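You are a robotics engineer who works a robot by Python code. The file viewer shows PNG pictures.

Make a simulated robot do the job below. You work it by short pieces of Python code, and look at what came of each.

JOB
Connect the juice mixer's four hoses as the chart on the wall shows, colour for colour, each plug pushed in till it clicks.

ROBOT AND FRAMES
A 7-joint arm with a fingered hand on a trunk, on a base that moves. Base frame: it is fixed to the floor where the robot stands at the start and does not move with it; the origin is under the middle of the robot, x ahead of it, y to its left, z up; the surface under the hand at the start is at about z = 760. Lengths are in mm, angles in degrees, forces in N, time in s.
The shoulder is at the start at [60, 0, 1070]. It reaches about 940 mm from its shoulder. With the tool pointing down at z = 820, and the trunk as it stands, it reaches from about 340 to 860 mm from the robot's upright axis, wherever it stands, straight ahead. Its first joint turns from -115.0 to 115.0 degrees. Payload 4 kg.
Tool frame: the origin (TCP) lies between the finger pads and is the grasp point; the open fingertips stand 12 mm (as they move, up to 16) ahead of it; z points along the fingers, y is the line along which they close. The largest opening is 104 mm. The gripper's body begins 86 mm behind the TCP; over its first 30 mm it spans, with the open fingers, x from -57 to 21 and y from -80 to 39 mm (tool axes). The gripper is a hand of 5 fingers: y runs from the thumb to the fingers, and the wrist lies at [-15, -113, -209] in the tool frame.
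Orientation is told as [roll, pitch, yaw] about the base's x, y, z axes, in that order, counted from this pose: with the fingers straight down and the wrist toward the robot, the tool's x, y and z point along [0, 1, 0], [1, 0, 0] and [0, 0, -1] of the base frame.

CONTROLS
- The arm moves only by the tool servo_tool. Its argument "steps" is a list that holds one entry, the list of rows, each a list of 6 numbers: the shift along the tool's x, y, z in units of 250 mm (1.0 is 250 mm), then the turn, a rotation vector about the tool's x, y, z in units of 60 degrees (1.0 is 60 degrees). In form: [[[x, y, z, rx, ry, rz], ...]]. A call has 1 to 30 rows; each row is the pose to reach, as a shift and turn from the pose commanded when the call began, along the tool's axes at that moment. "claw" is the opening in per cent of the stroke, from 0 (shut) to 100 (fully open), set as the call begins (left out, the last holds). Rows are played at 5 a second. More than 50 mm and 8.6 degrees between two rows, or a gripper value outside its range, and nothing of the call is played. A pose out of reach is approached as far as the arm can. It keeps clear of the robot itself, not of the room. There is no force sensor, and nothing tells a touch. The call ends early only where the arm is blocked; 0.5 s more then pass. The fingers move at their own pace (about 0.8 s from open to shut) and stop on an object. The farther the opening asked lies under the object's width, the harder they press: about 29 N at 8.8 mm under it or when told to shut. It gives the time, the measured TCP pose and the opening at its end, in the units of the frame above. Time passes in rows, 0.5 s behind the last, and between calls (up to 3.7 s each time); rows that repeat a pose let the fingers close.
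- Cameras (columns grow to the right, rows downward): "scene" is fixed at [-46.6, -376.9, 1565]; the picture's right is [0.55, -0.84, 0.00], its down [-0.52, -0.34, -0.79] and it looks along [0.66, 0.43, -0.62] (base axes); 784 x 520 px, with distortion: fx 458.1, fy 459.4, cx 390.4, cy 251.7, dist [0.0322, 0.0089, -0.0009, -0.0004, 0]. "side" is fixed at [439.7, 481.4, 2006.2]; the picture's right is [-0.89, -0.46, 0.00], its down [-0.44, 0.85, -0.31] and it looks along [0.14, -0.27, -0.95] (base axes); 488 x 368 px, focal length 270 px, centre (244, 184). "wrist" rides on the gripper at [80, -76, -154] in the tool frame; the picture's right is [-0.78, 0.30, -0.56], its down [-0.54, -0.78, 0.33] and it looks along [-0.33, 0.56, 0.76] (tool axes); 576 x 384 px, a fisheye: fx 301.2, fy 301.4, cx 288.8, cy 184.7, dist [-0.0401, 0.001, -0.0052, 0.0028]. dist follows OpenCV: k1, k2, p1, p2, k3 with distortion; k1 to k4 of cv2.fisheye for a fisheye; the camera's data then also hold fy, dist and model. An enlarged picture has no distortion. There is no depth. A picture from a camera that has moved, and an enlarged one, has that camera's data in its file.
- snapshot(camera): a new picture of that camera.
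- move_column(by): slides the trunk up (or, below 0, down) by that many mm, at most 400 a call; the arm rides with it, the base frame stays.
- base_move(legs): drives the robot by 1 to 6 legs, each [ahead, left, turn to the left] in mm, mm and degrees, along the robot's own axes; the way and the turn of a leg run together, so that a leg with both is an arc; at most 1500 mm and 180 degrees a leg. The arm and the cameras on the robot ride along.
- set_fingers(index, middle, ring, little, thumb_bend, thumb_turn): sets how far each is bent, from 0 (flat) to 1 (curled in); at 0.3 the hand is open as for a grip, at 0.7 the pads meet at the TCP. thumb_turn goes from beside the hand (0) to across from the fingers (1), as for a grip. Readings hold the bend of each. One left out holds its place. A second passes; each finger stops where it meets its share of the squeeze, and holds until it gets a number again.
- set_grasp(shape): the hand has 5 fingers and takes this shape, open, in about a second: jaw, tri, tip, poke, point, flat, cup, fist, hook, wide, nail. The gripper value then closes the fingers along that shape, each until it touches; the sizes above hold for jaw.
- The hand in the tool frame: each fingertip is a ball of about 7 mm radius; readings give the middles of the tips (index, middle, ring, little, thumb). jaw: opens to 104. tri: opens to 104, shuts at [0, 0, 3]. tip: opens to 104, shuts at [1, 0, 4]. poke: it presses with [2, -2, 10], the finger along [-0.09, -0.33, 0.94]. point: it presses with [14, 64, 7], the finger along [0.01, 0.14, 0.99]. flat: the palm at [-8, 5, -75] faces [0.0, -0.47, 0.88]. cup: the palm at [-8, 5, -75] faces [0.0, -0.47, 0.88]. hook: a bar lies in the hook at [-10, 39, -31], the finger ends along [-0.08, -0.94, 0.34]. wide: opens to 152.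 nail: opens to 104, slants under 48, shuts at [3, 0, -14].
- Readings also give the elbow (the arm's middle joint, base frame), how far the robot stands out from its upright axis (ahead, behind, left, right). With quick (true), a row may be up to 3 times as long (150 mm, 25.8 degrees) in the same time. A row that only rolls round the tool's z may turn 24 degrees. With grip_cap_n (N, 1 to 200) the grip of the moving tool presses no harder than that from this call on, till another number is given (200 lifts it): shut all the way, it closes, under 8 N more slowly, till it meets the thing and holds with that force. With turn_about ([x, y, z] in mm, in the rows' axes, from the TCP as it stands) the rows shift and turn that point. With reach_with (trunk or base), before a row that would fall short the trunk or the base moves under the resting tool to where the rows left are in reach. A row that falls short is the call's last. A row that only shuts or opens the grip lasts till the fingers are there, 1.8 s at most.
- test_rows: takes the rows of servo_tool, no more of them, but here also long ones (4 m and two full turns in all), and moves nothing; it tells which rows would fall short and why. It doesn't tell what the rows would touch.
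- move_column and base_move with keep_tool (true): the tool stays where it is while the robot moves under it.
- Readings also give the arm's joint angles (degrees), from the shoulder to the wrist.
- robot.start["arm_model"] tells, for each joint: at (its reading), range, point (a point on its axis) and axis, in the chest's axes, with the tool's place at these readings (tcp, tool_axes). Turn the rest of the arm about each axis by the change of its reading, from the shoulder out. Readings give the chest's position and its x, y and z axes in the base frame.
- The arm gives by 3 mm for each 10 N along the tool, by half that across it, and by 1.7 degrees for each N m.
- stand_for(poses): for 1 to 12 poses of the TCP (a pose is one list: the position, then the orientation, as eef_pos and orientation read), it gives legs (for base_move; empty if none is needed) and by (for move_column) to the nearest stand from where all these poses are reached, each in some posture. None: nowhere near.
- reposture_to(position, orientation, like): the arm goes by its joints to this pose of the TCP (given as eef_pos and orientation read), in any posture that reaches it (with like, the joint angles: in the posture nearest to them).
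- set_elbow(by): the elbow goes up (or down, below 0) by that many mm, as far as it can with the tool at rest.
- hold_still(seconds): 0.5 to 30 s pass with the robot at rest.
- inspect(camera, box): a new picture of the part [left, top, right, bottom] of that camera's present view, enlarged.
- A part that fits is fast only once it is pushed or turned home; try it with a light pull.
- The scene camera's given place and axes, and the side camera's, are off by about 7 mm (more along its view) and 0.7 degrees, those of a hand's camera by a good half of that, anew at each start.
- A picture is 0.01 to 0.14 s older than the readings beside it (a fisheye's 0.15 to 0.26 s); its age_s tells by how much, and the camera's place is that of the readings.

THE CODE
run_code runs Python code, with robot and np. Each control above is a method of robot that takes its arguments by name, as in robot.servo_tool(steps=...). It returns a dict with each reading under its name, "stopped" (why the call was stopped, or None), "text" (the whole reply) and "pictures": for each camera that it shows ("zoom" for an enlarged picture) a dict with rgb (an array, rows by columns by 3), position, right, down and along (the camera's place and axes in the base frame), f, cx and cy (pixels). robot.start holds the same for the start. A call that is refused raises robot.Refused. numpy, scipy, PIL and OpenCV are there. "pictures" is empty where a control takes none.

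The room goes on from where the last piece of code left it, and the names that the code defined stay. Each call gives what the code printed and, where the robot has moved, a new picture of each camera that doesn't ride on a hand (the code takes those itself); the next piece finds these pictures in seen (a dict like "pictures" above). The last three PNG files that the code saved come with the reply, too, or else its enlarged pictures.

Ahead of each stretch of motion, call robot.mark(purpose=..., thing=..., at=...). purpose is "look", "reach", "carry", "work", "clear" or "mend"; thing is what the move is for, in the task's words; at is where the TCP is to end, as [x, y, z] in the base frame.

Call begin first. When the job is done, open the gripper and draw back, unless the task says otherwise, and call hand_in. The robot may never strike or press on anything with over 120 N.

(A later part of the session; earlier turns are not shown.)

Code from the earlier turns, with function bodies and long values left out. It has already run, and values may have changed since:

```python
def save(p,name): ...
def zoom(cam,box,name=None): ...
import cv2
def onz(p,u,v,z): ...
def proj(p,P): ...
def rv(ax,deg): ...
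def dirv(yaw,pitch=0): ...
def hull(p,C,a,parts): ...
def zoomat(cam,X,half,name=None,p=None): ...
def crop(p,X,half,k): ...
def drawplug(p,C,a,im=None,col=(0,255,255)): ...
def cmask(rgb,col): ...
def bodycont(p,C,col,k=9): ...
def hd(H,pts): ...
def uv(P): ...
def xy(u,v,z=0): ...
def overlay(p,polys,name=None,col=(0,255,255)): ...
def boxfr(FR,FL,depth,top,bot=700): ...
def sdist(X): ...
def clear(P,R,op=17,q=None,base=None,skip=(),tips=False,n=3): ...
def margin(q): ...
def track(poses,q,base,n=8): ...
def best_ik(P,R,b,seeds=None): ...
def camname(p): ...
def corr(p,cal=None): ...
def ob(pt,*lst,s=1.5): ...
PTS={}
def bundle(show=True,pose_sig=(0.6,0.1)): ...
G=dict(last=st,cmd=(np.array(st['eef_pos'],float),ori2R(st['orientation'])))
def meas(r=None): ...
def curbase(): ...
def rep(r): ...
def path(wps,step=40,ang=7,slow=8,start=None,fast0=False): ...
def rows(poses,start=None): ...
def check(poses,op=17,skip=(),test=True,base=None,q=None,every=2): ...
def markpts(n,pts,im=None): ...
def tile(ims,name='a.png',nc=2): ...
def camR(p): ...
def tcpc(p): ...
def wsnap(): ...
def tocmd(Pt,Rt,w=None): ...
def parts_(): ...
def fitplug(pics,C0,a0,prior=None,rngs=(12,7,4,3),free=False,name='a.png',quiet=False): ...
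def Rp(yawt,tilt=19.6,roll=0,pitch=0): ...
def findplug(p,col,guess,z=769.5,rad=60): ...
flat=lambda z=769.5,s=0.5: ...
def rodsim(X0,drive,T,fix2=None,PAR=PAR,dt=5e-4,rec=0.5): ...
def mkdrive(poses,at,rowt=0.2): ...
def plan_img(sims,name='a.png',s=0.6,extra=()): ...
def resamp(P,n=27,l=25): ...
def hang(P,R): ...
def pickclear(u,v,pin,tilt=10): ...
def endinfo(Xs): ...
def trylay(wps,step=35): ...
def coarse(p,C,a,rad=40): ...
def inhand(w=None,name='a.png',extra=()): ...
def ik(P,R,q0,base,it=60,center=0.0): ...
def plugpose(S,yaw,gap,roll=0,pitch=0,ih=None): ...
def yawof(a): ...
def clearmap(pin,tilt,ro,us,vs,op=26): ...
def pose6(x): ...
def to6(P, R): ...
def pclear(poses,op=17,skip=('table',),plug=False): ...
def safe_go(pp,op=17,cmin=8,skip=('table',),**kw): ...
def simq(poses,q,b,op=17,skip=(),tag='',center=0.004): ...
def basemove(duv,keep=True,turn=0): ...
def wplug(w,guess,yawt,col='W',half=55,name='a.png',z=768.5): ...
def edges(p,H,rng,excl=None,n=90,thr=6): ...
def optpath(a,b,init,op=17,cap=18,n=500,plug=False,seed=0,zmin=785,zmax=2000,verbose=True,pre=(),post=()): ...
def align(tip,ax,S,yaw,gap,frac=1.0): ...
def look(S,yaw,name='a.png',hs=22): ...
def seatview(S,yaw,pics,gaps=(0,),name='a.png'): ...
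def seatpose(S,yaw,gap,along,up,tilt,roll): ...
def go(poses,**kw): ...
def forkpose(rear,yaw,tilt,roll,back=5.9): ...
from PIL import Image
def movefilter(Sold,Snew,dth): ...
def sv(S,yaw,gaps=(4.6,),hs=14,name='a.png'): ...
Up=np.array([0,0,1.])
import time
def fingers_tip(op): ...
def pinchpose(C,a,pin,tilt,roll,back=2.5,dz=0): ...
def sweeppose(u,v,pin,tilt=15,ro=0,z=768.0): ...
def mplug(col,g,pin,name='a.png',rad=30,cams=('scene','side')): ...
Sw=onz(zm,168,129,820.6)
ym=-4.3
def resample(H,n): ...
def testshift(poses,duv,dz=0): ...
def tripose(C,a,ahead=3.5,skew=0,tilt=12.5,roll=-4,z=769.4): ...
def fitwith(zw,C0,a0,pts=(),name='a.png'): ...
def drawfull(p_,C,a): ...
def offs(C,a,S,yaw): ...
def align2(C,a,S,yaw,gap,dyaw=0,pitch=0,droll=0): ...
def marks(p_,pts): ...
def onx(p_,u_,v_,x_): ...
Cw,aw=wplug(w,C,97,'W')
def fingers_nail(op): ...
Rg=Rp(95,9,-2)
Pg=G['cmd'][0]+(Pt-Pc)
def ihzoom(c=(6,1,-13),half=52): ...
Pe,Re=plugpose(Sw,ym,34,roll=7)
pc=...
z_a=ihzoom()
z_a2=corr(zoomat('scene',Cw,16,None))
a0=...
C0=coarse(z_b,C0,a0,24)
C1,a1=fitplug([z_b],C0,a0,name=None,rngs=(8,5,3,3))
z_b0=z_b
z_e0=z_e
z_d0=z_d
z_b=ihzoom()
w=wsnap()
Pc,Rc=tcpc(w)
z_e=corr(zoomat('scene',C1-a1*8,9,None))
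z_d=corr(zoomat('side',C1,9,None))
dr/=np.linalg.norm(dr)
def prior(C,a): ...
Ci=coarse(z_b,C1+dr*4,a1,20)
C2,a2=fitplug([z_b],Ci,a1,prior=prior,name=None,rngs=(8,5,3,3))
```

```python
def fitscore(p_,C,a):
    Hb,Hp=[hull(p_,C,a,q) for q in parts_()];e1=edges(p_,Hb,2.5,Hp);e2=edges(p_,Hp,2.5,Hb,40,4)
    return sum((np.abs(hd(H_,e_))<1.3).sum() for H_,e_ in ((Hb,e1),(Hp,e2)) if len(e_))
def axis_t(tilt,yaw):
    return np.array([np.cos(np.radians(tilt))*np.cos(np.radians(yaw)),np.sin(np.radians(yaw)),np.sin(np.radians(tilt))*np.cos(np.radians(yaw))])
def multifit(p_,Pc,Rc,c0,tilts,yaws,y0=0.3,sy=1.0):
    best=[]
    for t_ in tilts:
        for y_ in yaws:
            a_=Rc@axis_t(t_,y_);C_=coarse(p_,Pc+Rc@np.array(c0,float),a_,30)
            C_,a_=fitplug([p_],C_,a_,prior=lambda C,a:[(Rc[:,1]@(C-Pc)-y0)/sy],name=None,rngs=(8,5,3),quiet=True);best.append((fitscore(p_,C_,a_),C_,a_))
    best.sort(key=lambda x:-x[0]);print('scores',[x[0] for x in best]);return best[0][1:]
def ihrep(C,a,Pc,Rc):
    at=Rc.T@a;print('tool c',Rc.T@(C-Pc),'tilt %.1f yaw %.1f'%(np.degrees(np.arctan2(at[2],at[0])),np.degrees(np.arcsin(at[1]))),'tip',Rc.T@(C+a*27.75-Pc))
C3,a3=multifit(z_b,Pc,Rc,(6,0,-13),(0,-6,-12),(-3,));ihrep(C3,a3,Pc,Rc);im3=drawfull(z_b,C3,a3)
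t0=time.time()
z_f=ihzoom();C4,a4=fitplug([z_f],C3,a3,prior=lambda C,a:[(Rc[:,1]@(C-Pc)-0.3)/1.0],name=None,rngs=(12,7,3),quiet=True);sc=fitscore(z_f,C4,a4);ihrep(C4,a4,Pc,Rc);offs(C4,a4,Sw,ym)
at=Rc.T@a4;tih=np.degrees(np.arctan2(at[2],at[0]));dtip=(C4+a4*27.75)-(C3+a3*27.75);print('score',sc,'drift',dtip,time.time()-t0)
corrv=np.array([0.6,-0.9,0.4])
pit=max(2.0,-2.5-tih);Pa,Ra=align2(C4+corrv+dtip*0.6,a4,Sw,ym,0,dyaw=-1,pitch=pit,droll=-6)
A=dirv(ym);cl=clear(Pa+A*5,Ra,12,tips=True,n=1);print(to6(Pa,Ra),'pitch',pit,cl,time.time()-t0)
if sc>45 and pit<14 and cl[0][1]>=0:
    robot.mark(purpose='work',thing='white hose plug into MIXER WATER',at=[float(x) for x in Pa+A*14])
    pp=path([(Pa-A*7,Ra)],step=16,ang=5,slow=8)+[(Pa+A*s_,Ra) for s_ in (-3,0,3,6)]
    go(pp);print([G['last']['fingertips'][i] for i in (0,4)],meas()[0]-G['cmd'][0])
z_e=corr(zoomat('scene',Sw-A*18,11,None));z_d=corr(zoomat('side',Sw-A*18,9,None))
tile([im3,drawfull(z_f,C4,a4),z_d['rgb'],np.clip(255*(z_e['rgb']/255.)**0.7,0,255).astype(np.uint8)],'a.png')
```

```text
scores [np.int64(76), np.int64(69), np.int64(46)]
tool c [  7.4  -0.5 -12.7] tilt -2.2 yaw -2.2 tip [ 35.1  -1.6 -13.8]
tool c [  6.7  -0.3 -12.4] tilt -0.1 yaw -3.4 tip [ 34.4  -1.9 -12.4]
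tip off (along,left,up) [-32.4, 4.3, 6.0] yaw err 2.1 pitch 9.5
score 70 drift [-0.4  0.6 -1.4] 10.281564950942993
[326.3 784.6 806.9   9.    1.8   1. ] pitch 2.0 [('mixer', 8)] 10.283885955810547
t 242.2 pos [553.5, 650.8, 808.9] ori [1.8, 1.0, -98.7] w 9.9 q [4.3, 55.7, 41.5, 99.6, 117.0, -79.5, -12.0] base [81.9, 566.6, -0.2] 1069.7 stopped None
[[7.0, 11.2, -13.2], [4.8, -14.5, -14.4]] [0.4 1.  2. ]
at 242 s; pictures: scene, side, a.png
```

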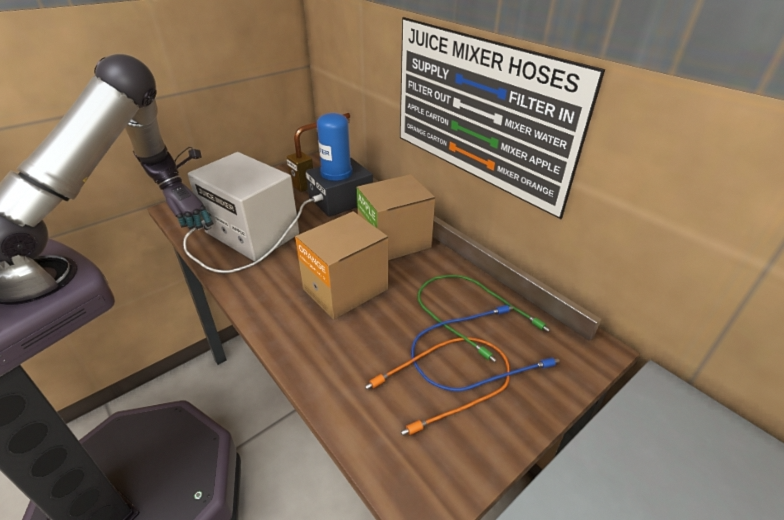

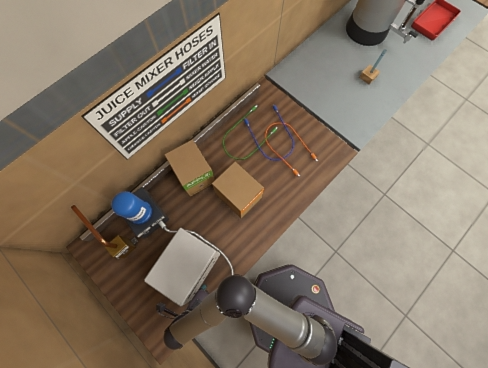

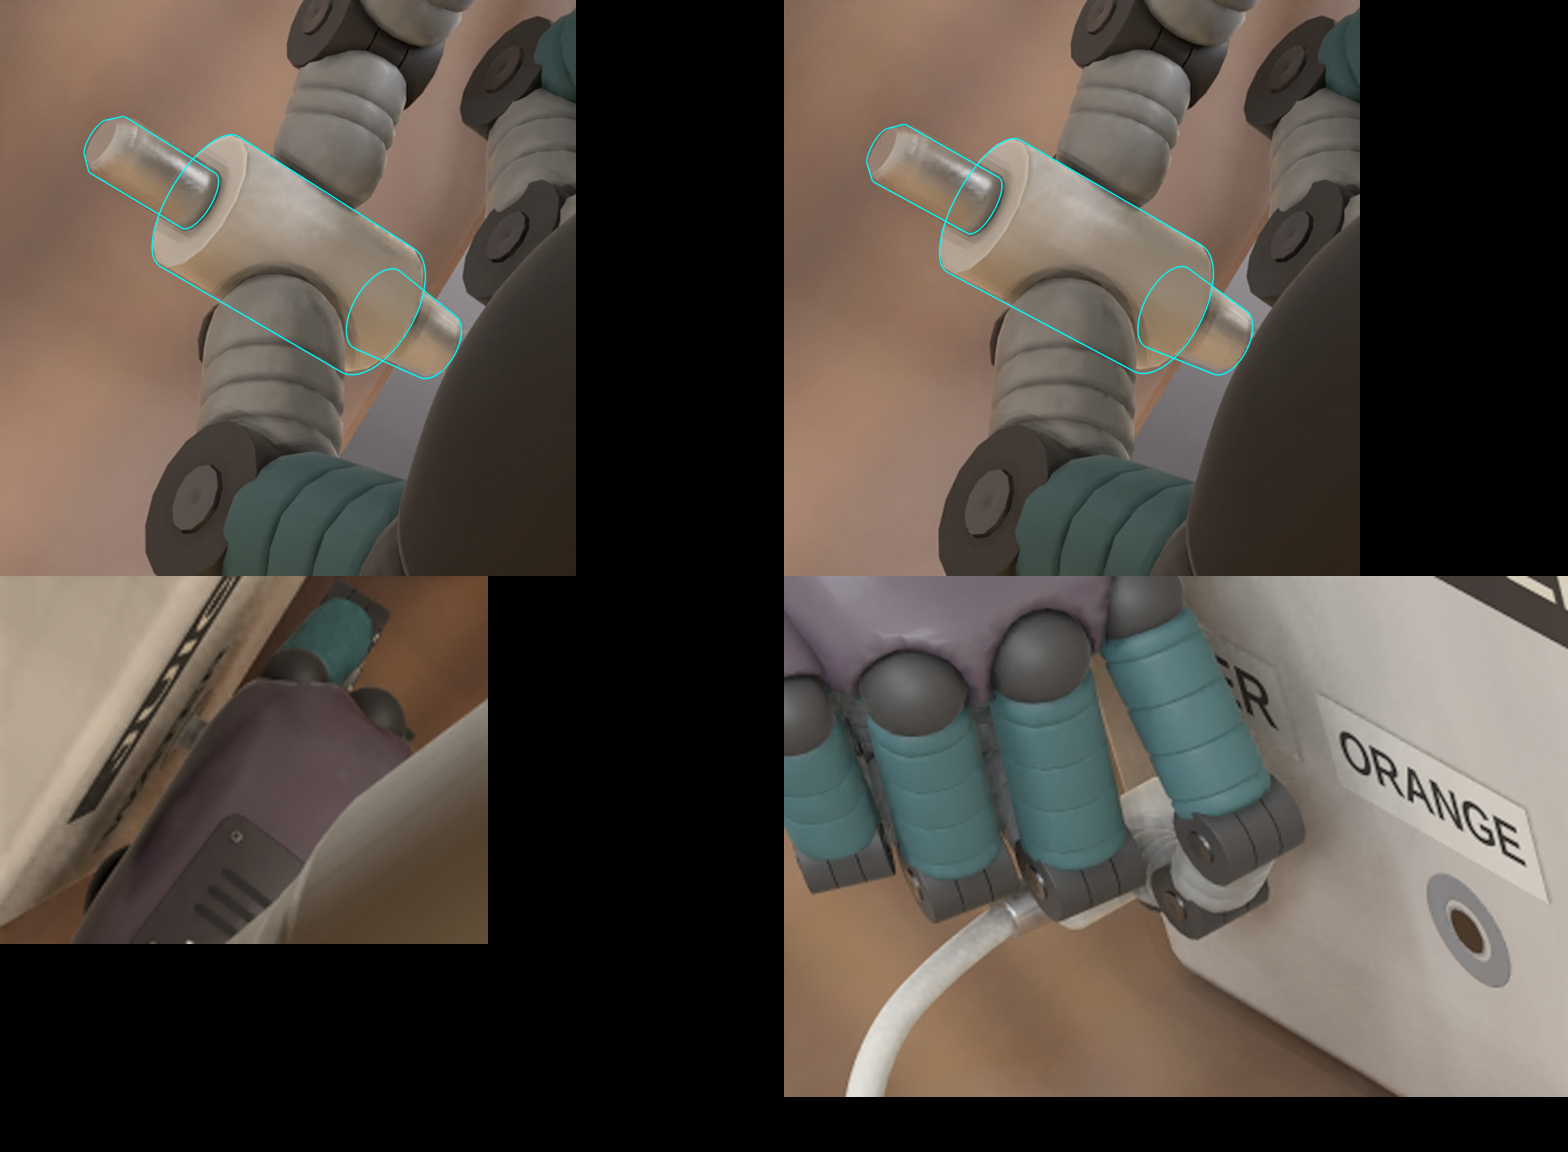

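```python
def pivot(P,R,c,ax,deg):
    X=P+R@np.array(c,float);Q=rv(ax,deg);return X+Q@(P-X),Q@R
P0_,R0_=G['cmd'];A=dirv(ym);Lf=dirv(ym+90)
pp=[(P0_+A*2,R0_),(P0_+A*4,R0_)]
for i in range(1,5):pp.append(pivot(P0_+A*(4+0.5*i),R0_,(5,-1,-13.3),-Lf,3.3*i))
print(to6(*pp[-1]),clear(*pp[-1],12,tips=True,n=1))
go(pp,grip_cap_n=7)
def sv2(S,yaw,gap,hs=11,name='a.png'):
    w=wsnap();print('cmd',to6(*G['cmd']),'meas',to6(*meas()),'cam',to6(*tcpc(w)));d_=meas()[0]-G['cmd'][0];print('defl along,left,up',np.round([d_@dirv(yaw),d_@dirv(yaw+90),d_[2]],1),[G['last']['fingertips'][i] for i in (0,4)])
    A=dirv(yaw);C_=S-A*(13.55+gap);ps_=[corr(zoomat('scene',S-A*18,hs,None)),corr(zoomat('side',S-A*18,9,None)),corr(zoomat('wrist',S-A*20,50,None,w))]
    tile([drawfull(p_,C_,A) for p_ in ps_]+[np.clip(255*(ps_[0]['rgb']/255.)**0.7,0,255).astype(np.uint8)],name);return ps_
ps_=sv2(Sw,ym,4.6)
```

```text
[341.1 788.1 806.2   9.3  15.    1.9] [('mixer', 10)]
t 244.0 pos [561.1, 650.9, 807.7] ori [14.9, 2.0, -97.9] w 10.5 q [1.2, 53.0, 38.5, 106.3, 108.1, -73.2, 3.1] base [82.0, 566.5, -0.2] 1069.7 stopped None
cmd [341.1 788.1 806.2   9.3  15.    1.9] meas [339.4 789.5 807.7   9.6  14.9   2. ] cam [339.3 789.6 807.4   9.5  14.8   2.1]
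defl along,left,up [-1.3  1.7  1.5] [[3.1, 11.8, -13.7], [2.6, -15.6, -14.9]]
at 244 s; pictures: scene, side, a.png
```

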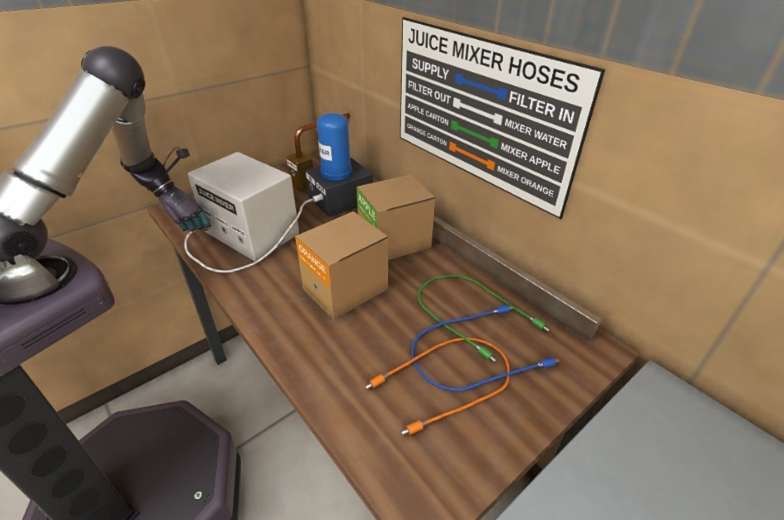

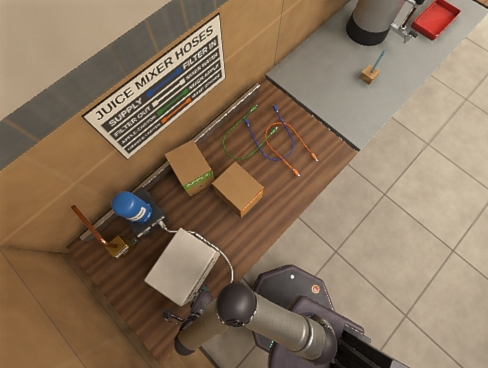

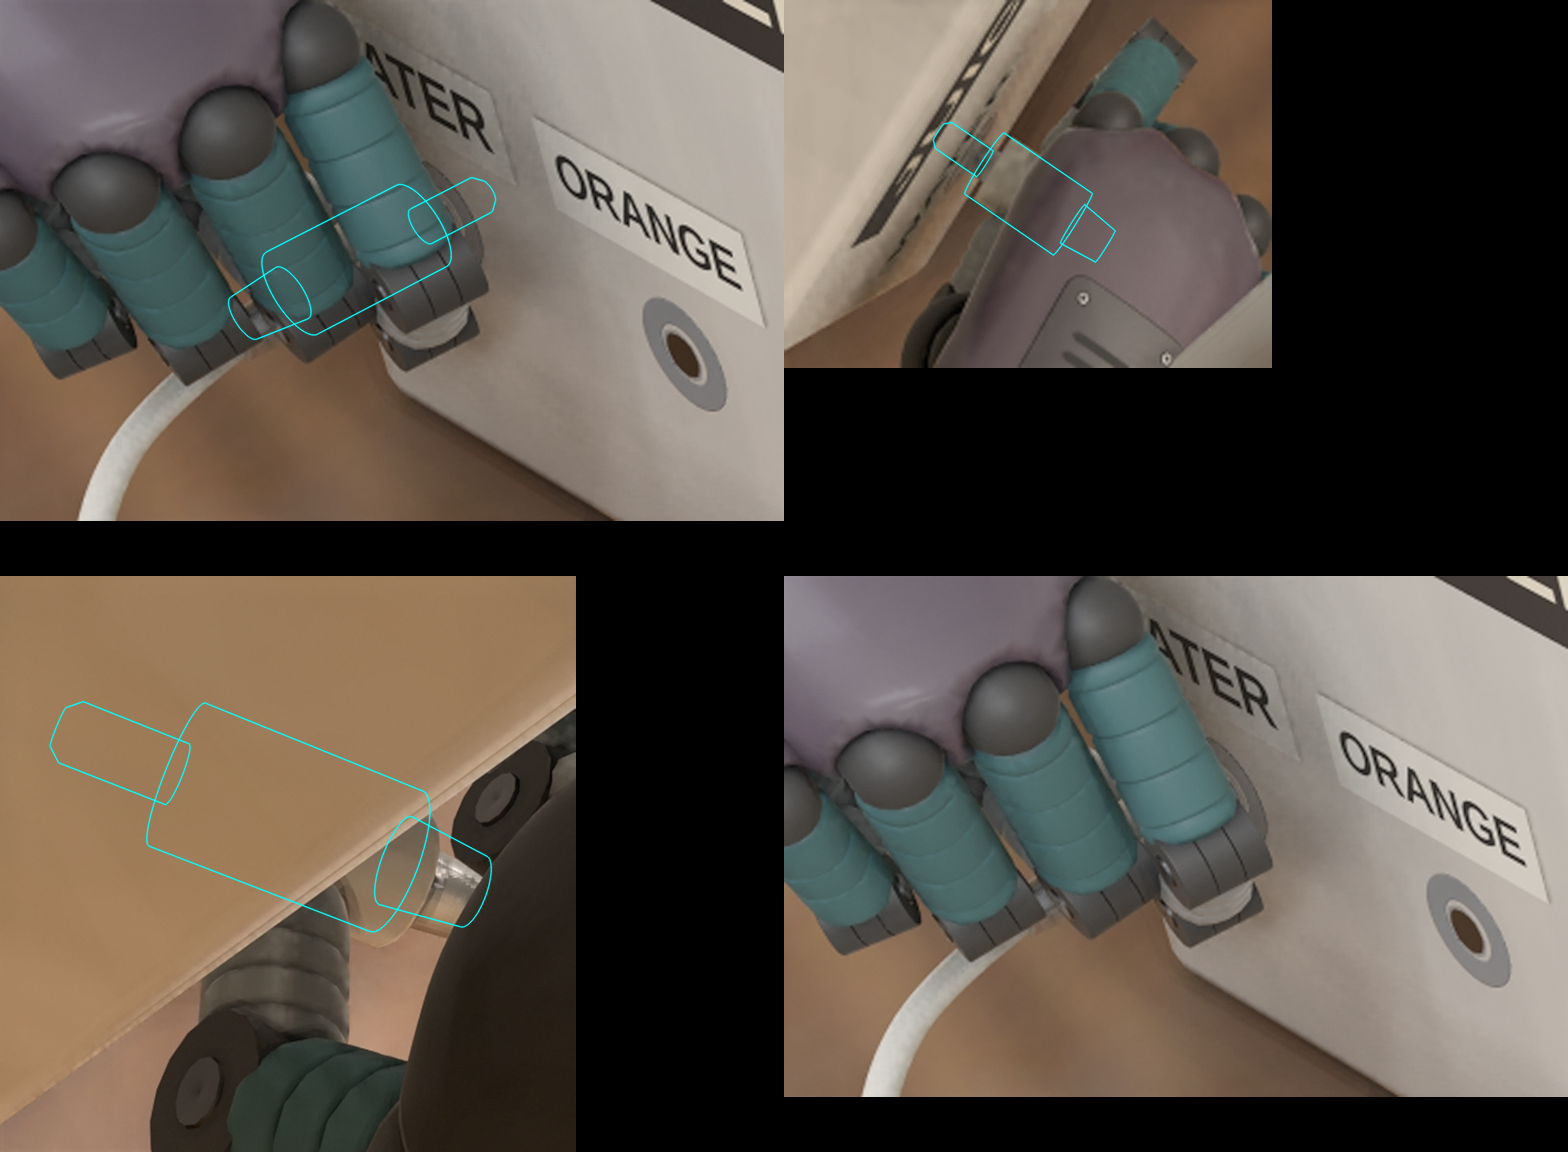

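```python
P0_,R0_=G['cmd']
pp=[(P0_+A*s_+Lf*l_+Up*u_,R0_) for s_,l_,u_ in [(0,0,1),(2,0,2),(5,0.3,2),(8,0.6,2),(11,1.5,2.5),(13,0.5,1.5),(15,1,2),(15,1,2)]]
go(pp,claw=0,grip_cap_n=28)
ps_=sv2(Sw,ym,0)
```

```text
t 245.6 pos [570.4, 649.6, 808.3] ori [15.1, 1.7, -98.3] w 8.7 q [0.9, 53.8, 38.0, 104.1, 108.3, -74.1, 1.8] base [81.8, 566.6, -0.2] 1069.0 stopped None
cmd [355.4 792.5 808.2   9.3  15.    1.9] meas [348.7 791.1 808.3   9.2  15.1   1.7] cam [347.4 792.5 808.3   9.3  15.    1.6]
defl along,left,up [-6.9  0.1  0.1] [[3.1, 11.8, -13.7], [0.7, -13.7, -14.6]]
at 246 s; pictures: scene, side, a.png
```

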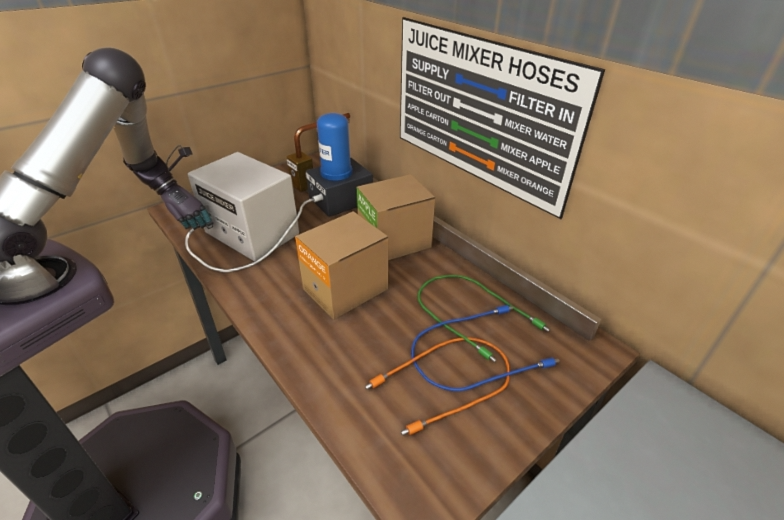

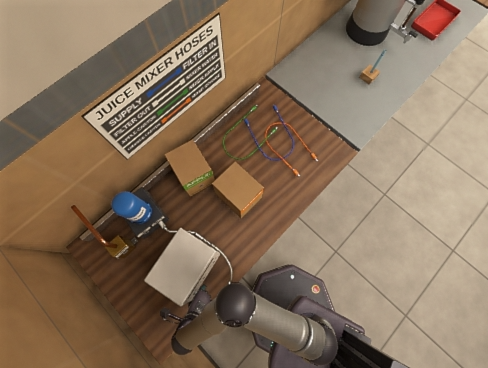

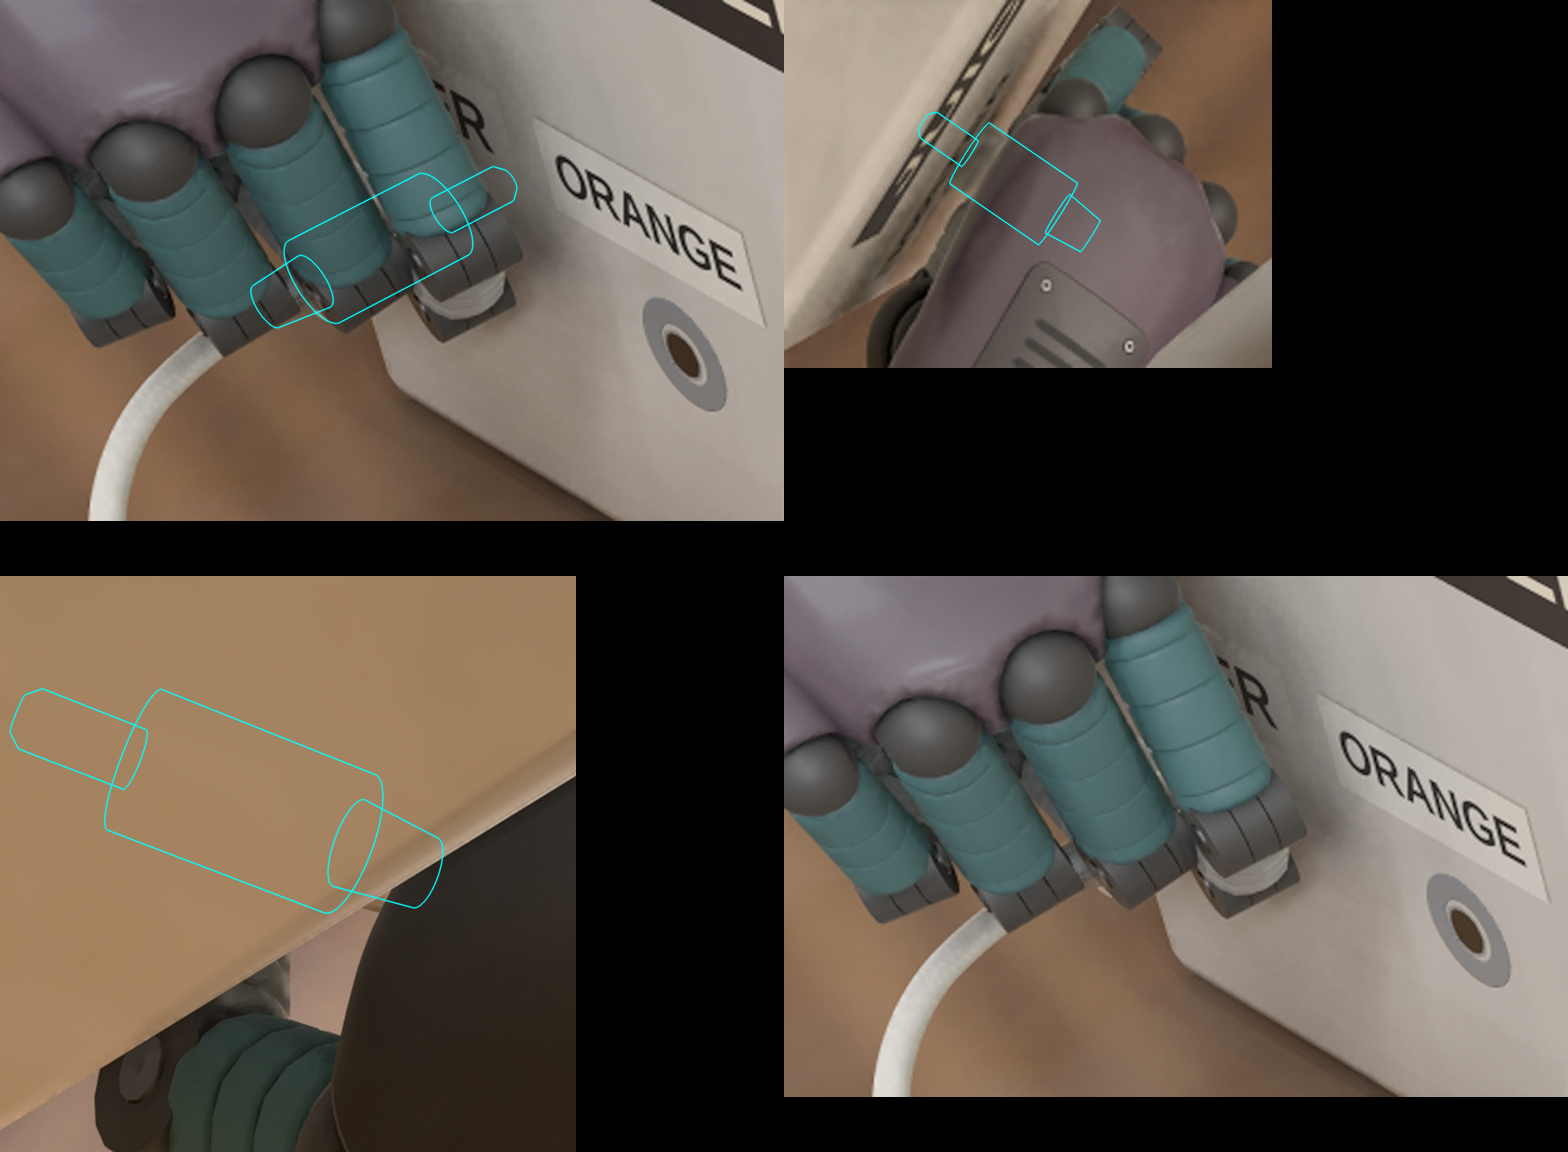

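```python
P0_,R0_=G['cmd']
pp=[(P0_+A*s_+Lf*l_+Up*u_,R0_) for s_,l_,u_ in [(-3,-0.5,-0.5),(-7,-1,-1),(-11,-1,-1),(-14,-1,-1),(-14,-1,-1)]]
go(pp,grip_cap_n=20)
ps_=sv2(Sw,ym,0)
save(cv2.resize(np.hstack([drawfull(ps_[1],Sw-A*13.55,A),np.clip(255*(ps_[1]['rgb']/255.)**0.7,0,255).astype(np.uint8)]),None,fx=1.6,fy=1.6),'b.png')
```

```text
t 246.8 pos [568.0, 651.1, 807.3] ori [15.3, 1.7, -98.1] w 8.3 q [0.9, 53.1, 38.2, 105.5, 108.0, -73.7, 3.0] base [85.0, 564.0, -0.2] 1069.0 stopped None
cmd [342.  788.3 807.2   9.3  15.    1.9] meas [345.9 791.8 807.3   9.4  15.3   1.7] cam [345.3 791.2 808.9   9.5  15.3   1.9]
defl along,left,up [4.6 2.4 0.1] [[3.1, 10.9, -12.7], [4.3, -14.2, -13.8]]
at 247 s; pictures: scene, side, a.png, b.png
```

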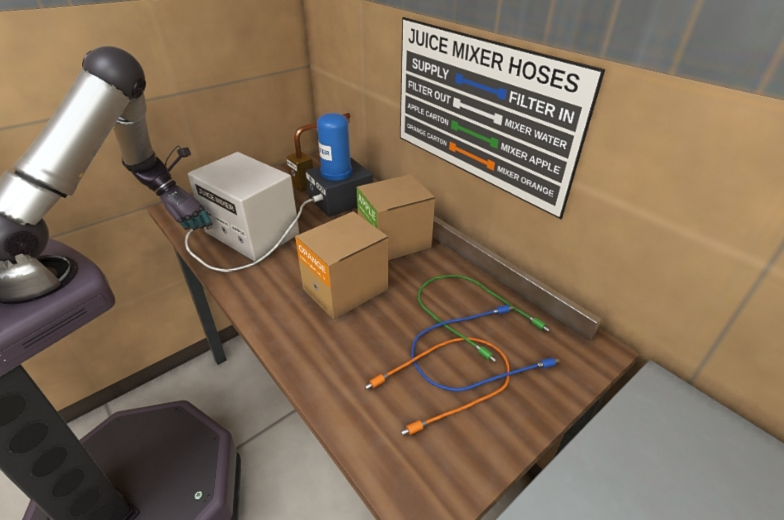

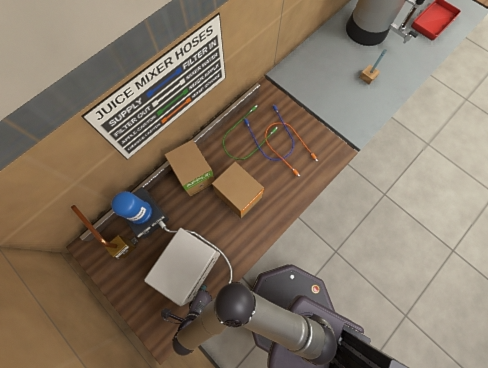

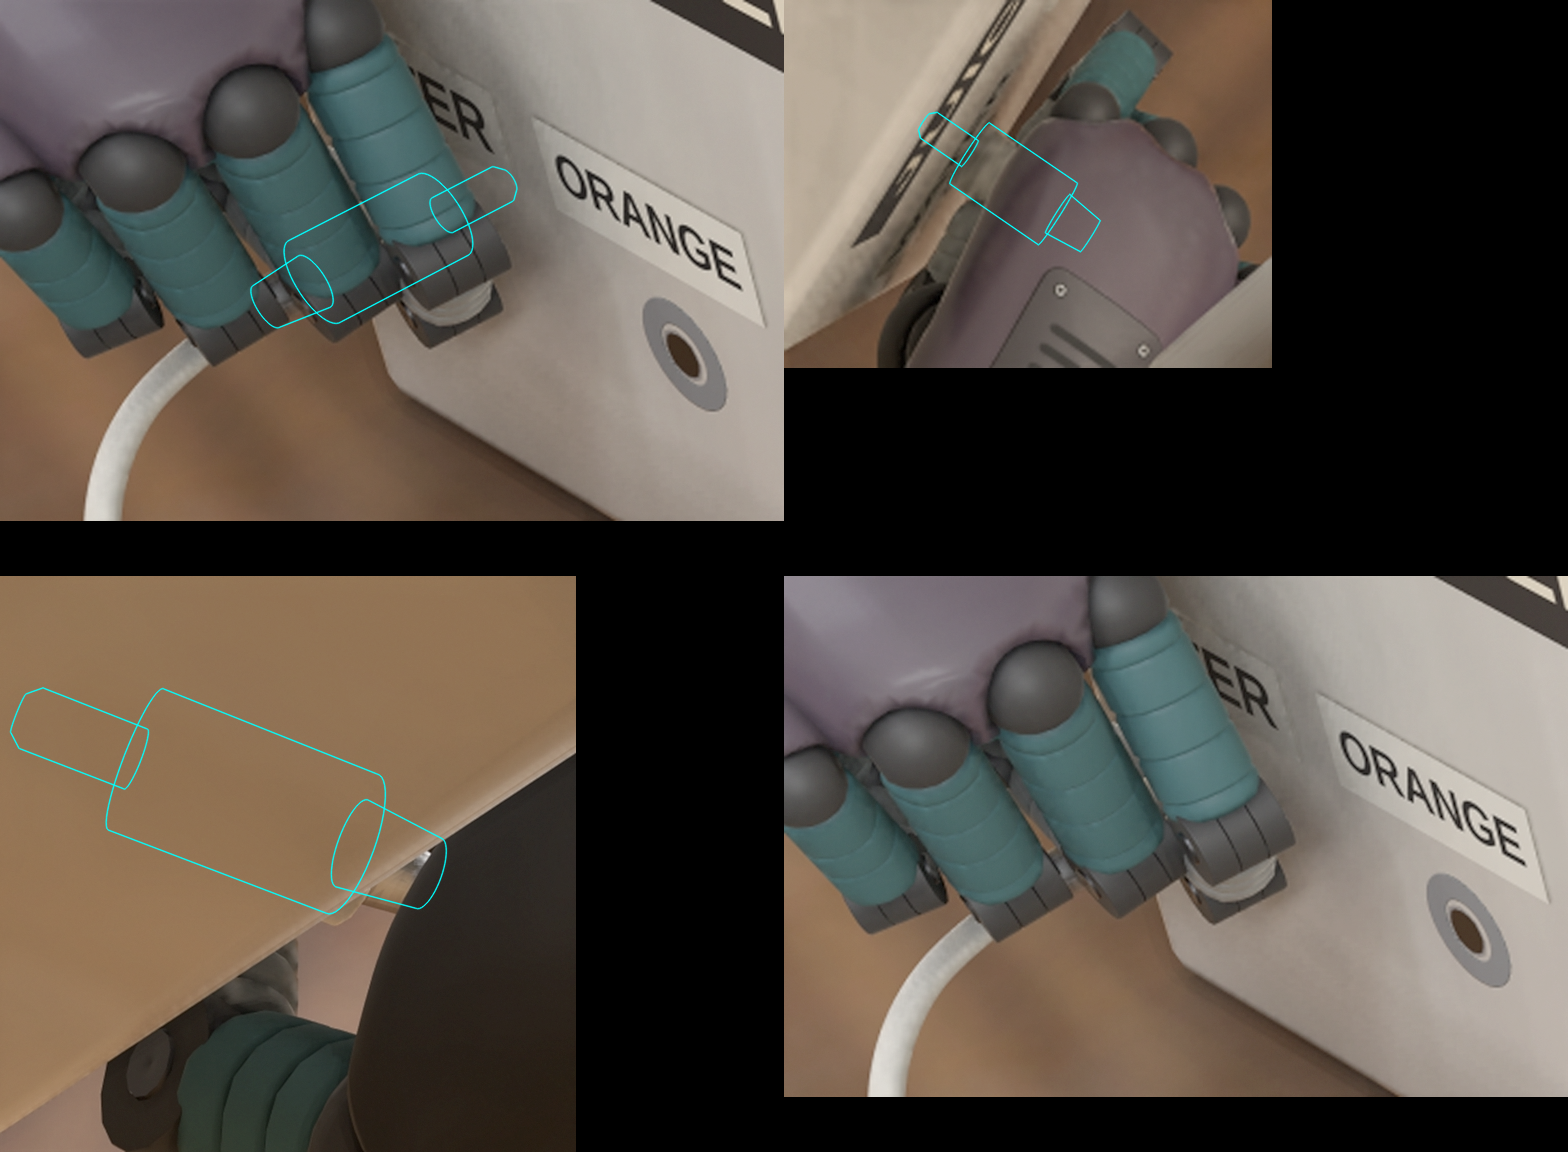

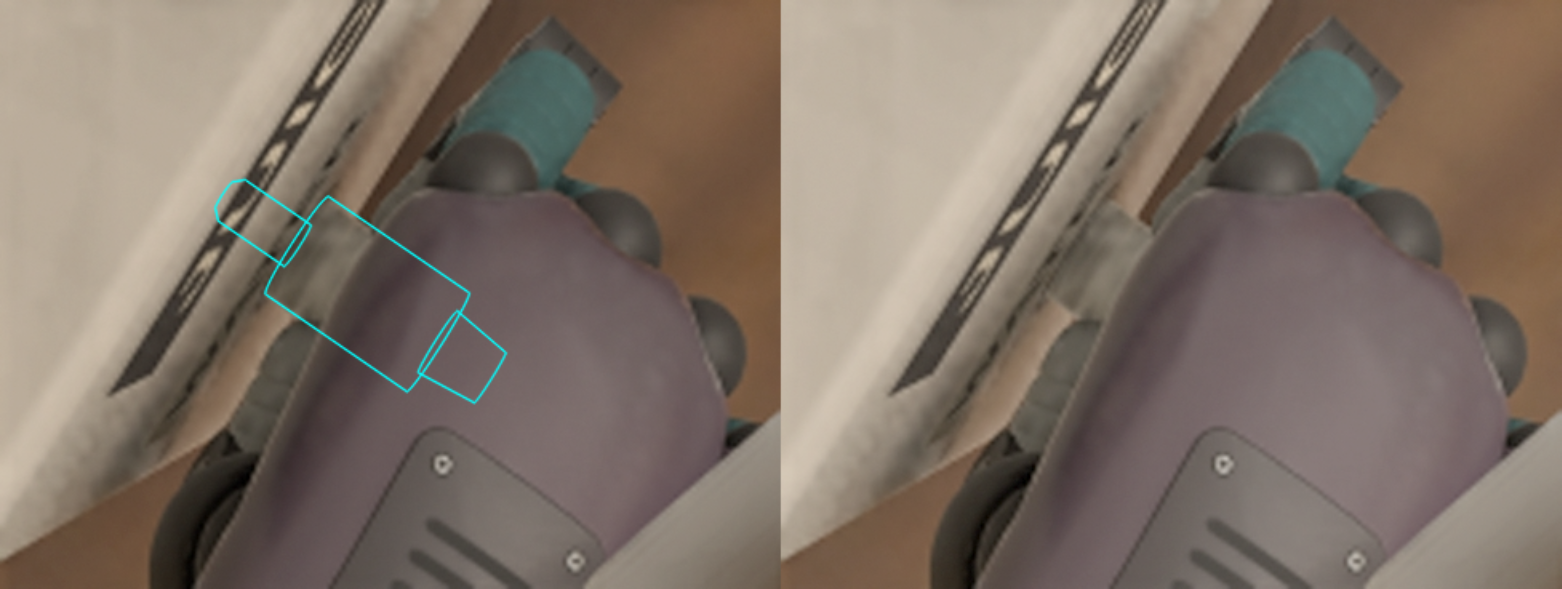

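```python
ps=corr(robot.snapshot(camera='scene')['pictures']['scene'])
PL={}
ims=[]
for n_,col,px_,pin in [('B1','B',(504,310),-23),('B2','B',(548,363),-28),('G1','G',(485,353),-88),('G2','G',(539,324),-89),('O1','O',(376,381),176),('O2','O',(413,428),175)]:
    try:
        PL[n_]=mplug(col,onz(ps,*px_,768.5),pin,name='t.png',rad=20);ims.append(cv2.resize(np.array(Image.open('t.png')),None,fx=0.5,fy=0.5))
    except Exception as e:print(n_,e)
tile(ims,'a.png')
zA=corr(zoom('scene',[350,262,600,428]));zB=corr(zoom('side',[205,88,335,186]));tile([zA['rgb'],cv2.resize(zB['rgb'],None,fx=1.4,fy=1.4)],'b.png')
```

```text
[784.   61.2] 769.3 pin 337.7
[ 734.2 -103.4] 769.7 pin 337.4
[650.9  -1.4] 769.0 pin 272.3
[814.9 -21.7] 768.6 pin 269.9
[421.1  89.6] 769.6 pin 176.0
[412.6 -36.3] 768.7 pin 168.4
at 247 s; pictures: t.png, a.png, b.png
```

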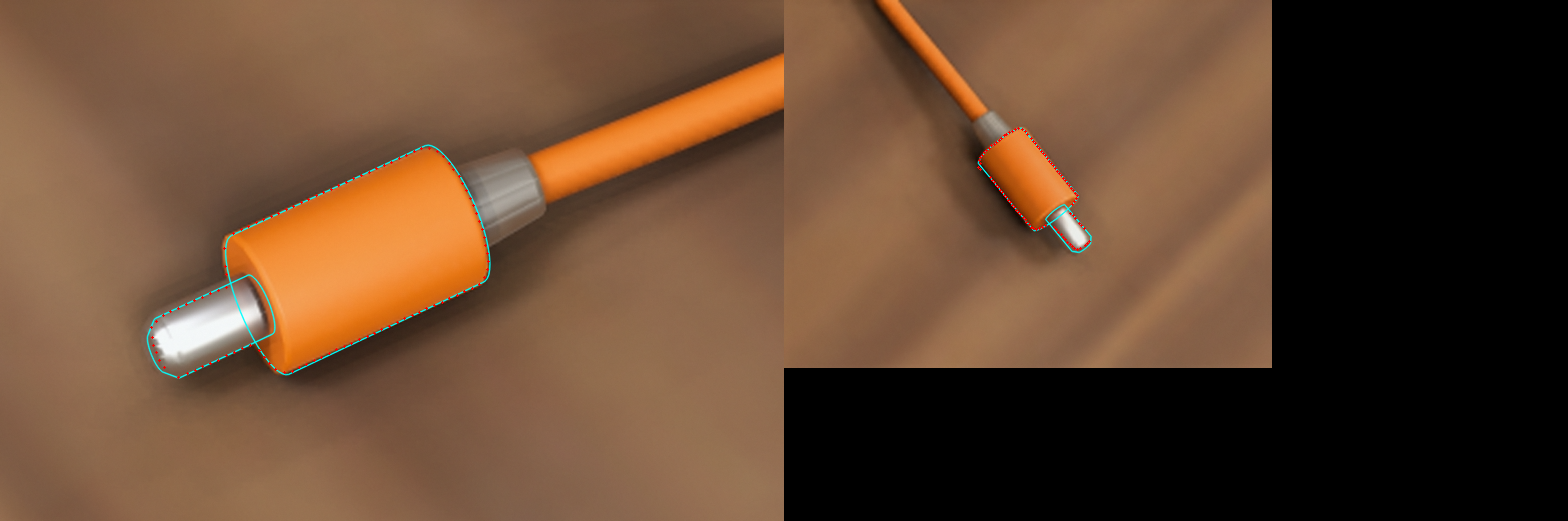

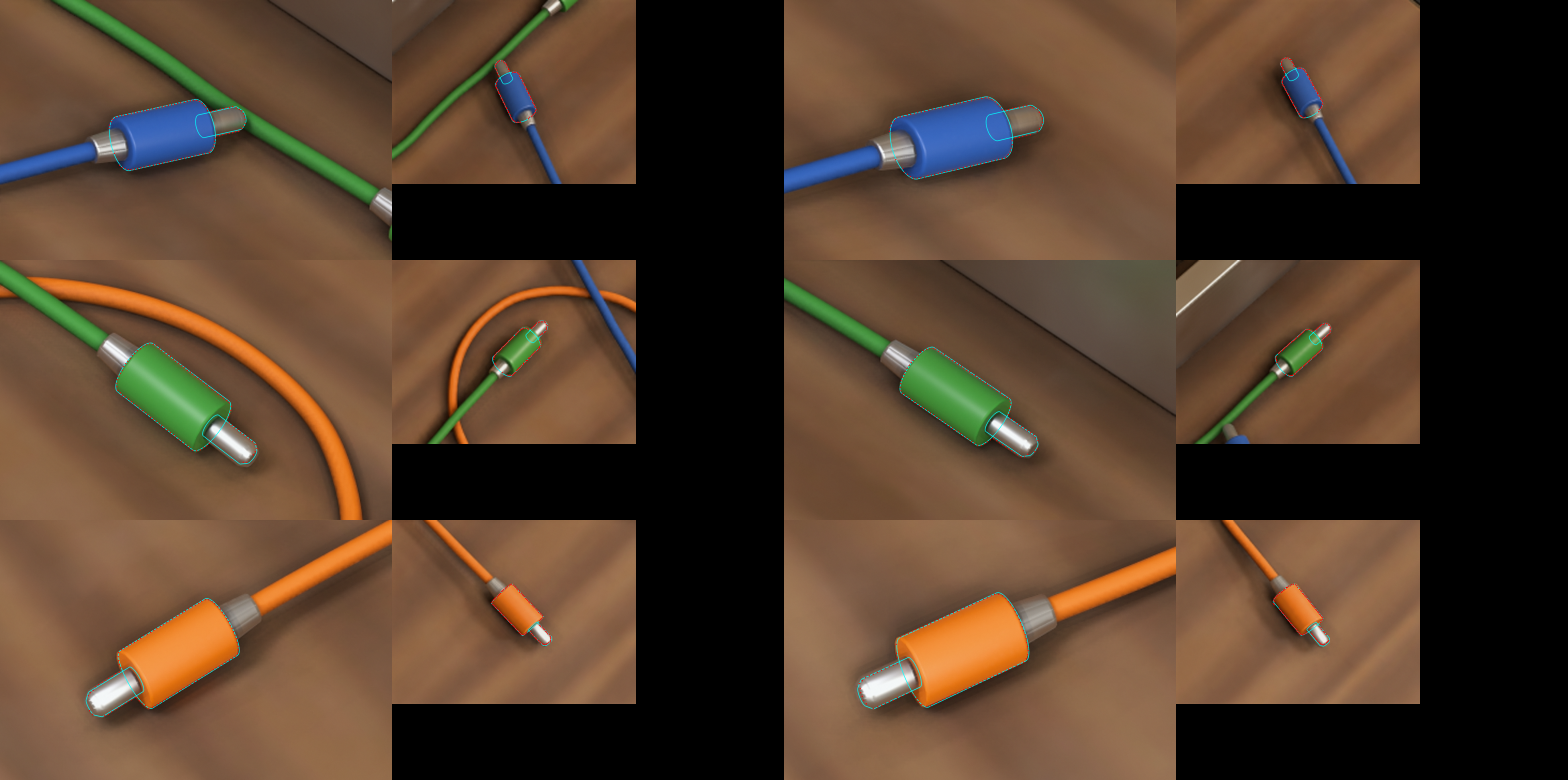

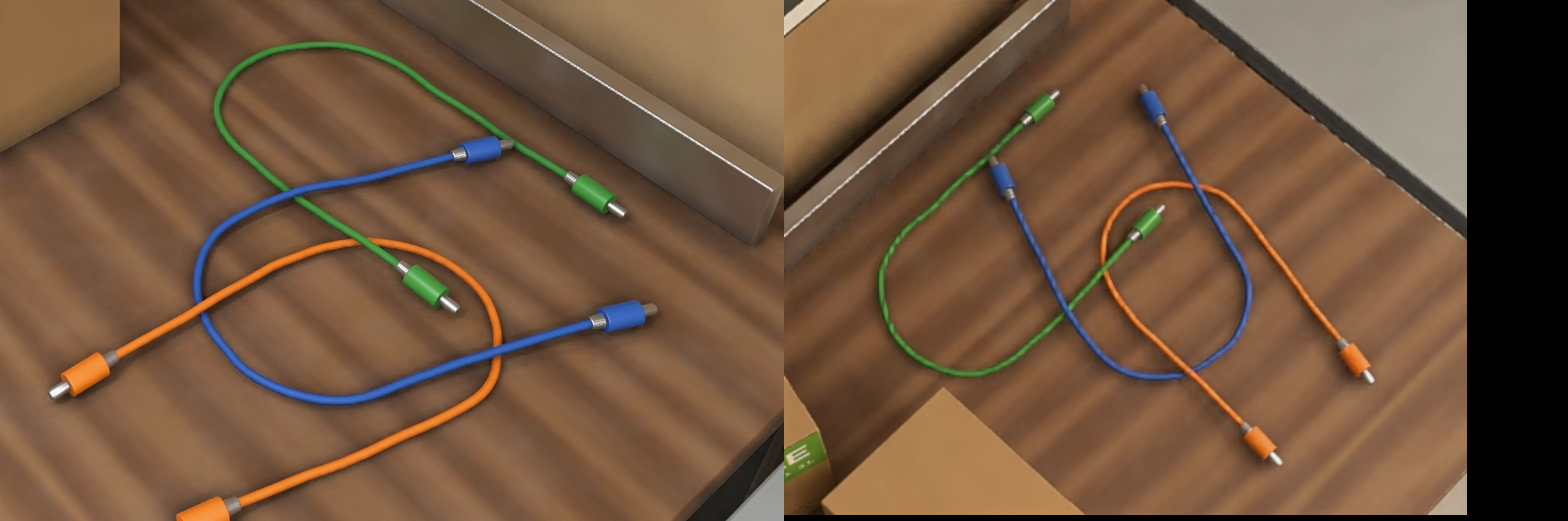

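```python
G['ih0']=(np.array([4.5,0.3,-12.8]),axis_t(12,0))
def nailpose(C,a,skew=0,tilt=12,roll=-2.5,back=2.5):
    a=dirv(yawof(a));R=Rp((yawof(a)+17.5+skew),tilt,roll);P=np.array(C)-a*back-R@np.array([2,1.5,-13.6]);P[2]=755.8;return P,R
C,a=PL['O1'];Pg,Rg=nailpose(C,a);print(to6(Pg,Rg))
G['ih']=G['ih0'];AT=G['ih'][1];So=PTS['morange']
for ro in (6,10,14):
    for t_ in (12,5,0):
        ih=(G['ih'][0],axis_t(t_,0));print(ro,t_,clear(*plugpose(So,ym,-6,roll=ro,ih=ih),12,tips=True,n=1),clear(*plugpose(So,ym,-14.2,roll=ro,ih=ih),12,tips=True,n=1),end='; ')
    print()
Pe,Re=plugpose(So,ym,36,roll=10)
lift=[(Pg+[0,0,12],Rg),pose6((430,95,850,172,22,-2)),pose6((470,90,1050,150,42,0)),pose6((480,90,1220,115,55,0)),pose6((440,140,1330,85,58,0)),
      pose6((400,260,1290,70,55,0)),pose6((370,430,1150,55,45,3)),pose6((335,580,990,38,32,6)),pose6((310,680,870,20,18,9)),(Pe,Re)]
pc=path(lift,start=(Pg,Rg),step=42,ang=7.5);print(len(pc),pclear(pc,12).round())
P0_,R0_=G['cmd'];Rrel=(P0_+A*3,R0_)
ret=path([Rrel,(Rrel[0]-A*12+Up*30,R0_),pose6((295,760,920,20,14,2)),pose6((290,745,995,35,12,0))],step=40,ang=7.5)
b=curbase();duv=np.array([90,320])-uv(b);print(duv)
Pr=(ret[-1][0]+xy(*duv,0),ret[-1][1])
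app=path([pose6((520,330,1000,90,12,0)),pose6((470,140,900,155,12,-2)),(Pg+[0,0,30],Rg)],start=Pr,step=45,ang=7.8);print(len(app),pclear(app,27).round())
q,*_=simq(ret,np.array(G['last']['joint angles']),b,op=27,skip=('table',));bb=(*(np.array(b[:2])+xy(*duv,0)[:2]),b[2],b[3])
q,*_=simq(app+[(Pg,Rg)],q,bb,op=27,skip=('table',));q,*_=simq(pc,q,bb,op=12,skip=('table',))
def testseq(now,later,duv,n=30):
    D=xy(-duv[0],-duv[1],0);ps_=list(now)+[(P+D,R) for P,R in later]
    idx=np.unique(np.round(np.linspace(0,len(ps_)-1,n+1)).astype(int))[1:];return robot.test_rows(steps=[rows([ps_[i] for i in idx])])['text'].split('\n')[0][:300]
print(testseq(ret,app+[(Pg,Rg)]+pc,duv))
```

```text
[422.6  88.6 755.8 176.   12.   -2.5]
6 12 [('mixer', 10)] [('mixer', 8)]; 6 5 [('mixer', 3)] [('mixer', 0)]; 6 0 [('mixer', -3)] [('mixer', -6)]; 
10 12 [('mixer', 14)] [('mixer', 8)]; 10 5 [('mixer', 7)] [('mixer', 0)]; 10 0 [('mixer', 1)] [('mixer', -6)]; 
14 12 [('mixer', 16)] [('mixer', 8)]; 14 5 [('mixer', 8)] [('mixer', 0)]; 14 0 [('mixer', 2)] [('mixer', -6)]; 
38 [163. 160. 157. 159. 166. 182. 203. 226. 252. 279. 306. 332. 358. 385.
 408. 424. 434. 412. 388. 364. 340. 316. 291. 268. 245. 224. 200. 176.
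 142. 109.  80.  65.  64.  66.  66.  55.  32.  18.]
[ 178.5 -243.5]
21 [ 79.  74.  73.  74.  74.  75.  75.  75.  73.  68.  66.  69.  74.  84.
  94. 105. 121. 135. 145. 152. 156.]
 8 rows; end q [ 26.  11.  61. 123. 125. -66. -39.] err 0 margin 29 jump 9 ('mixer', 11, 0)
 22 rows; end q [ -85.  -18. -147.  127.   11.   52. -135.] err 242 margin 0 jump 109 ('orange', 66, 10)
 38 rows; end q [-109.  115. -104.  101.   83.  105.  106.] err 199 margin 0 jump 59 ('mixer', 18, 37)
would fall short: row 9, 10, 11, 12, 13, 14, 15, 16, 17, 18, 19, 21, 22, 23, 24, 25, 26, 27, 28, 29, 30 (row 9: the arm would meet the robot's body; short by 40.0 mm and 12.0 degrees; another posture of the arm reaches the last pose; with reach_with the robot looks for a place from which the rows ar
at 247 s; pictures: scene, side
```

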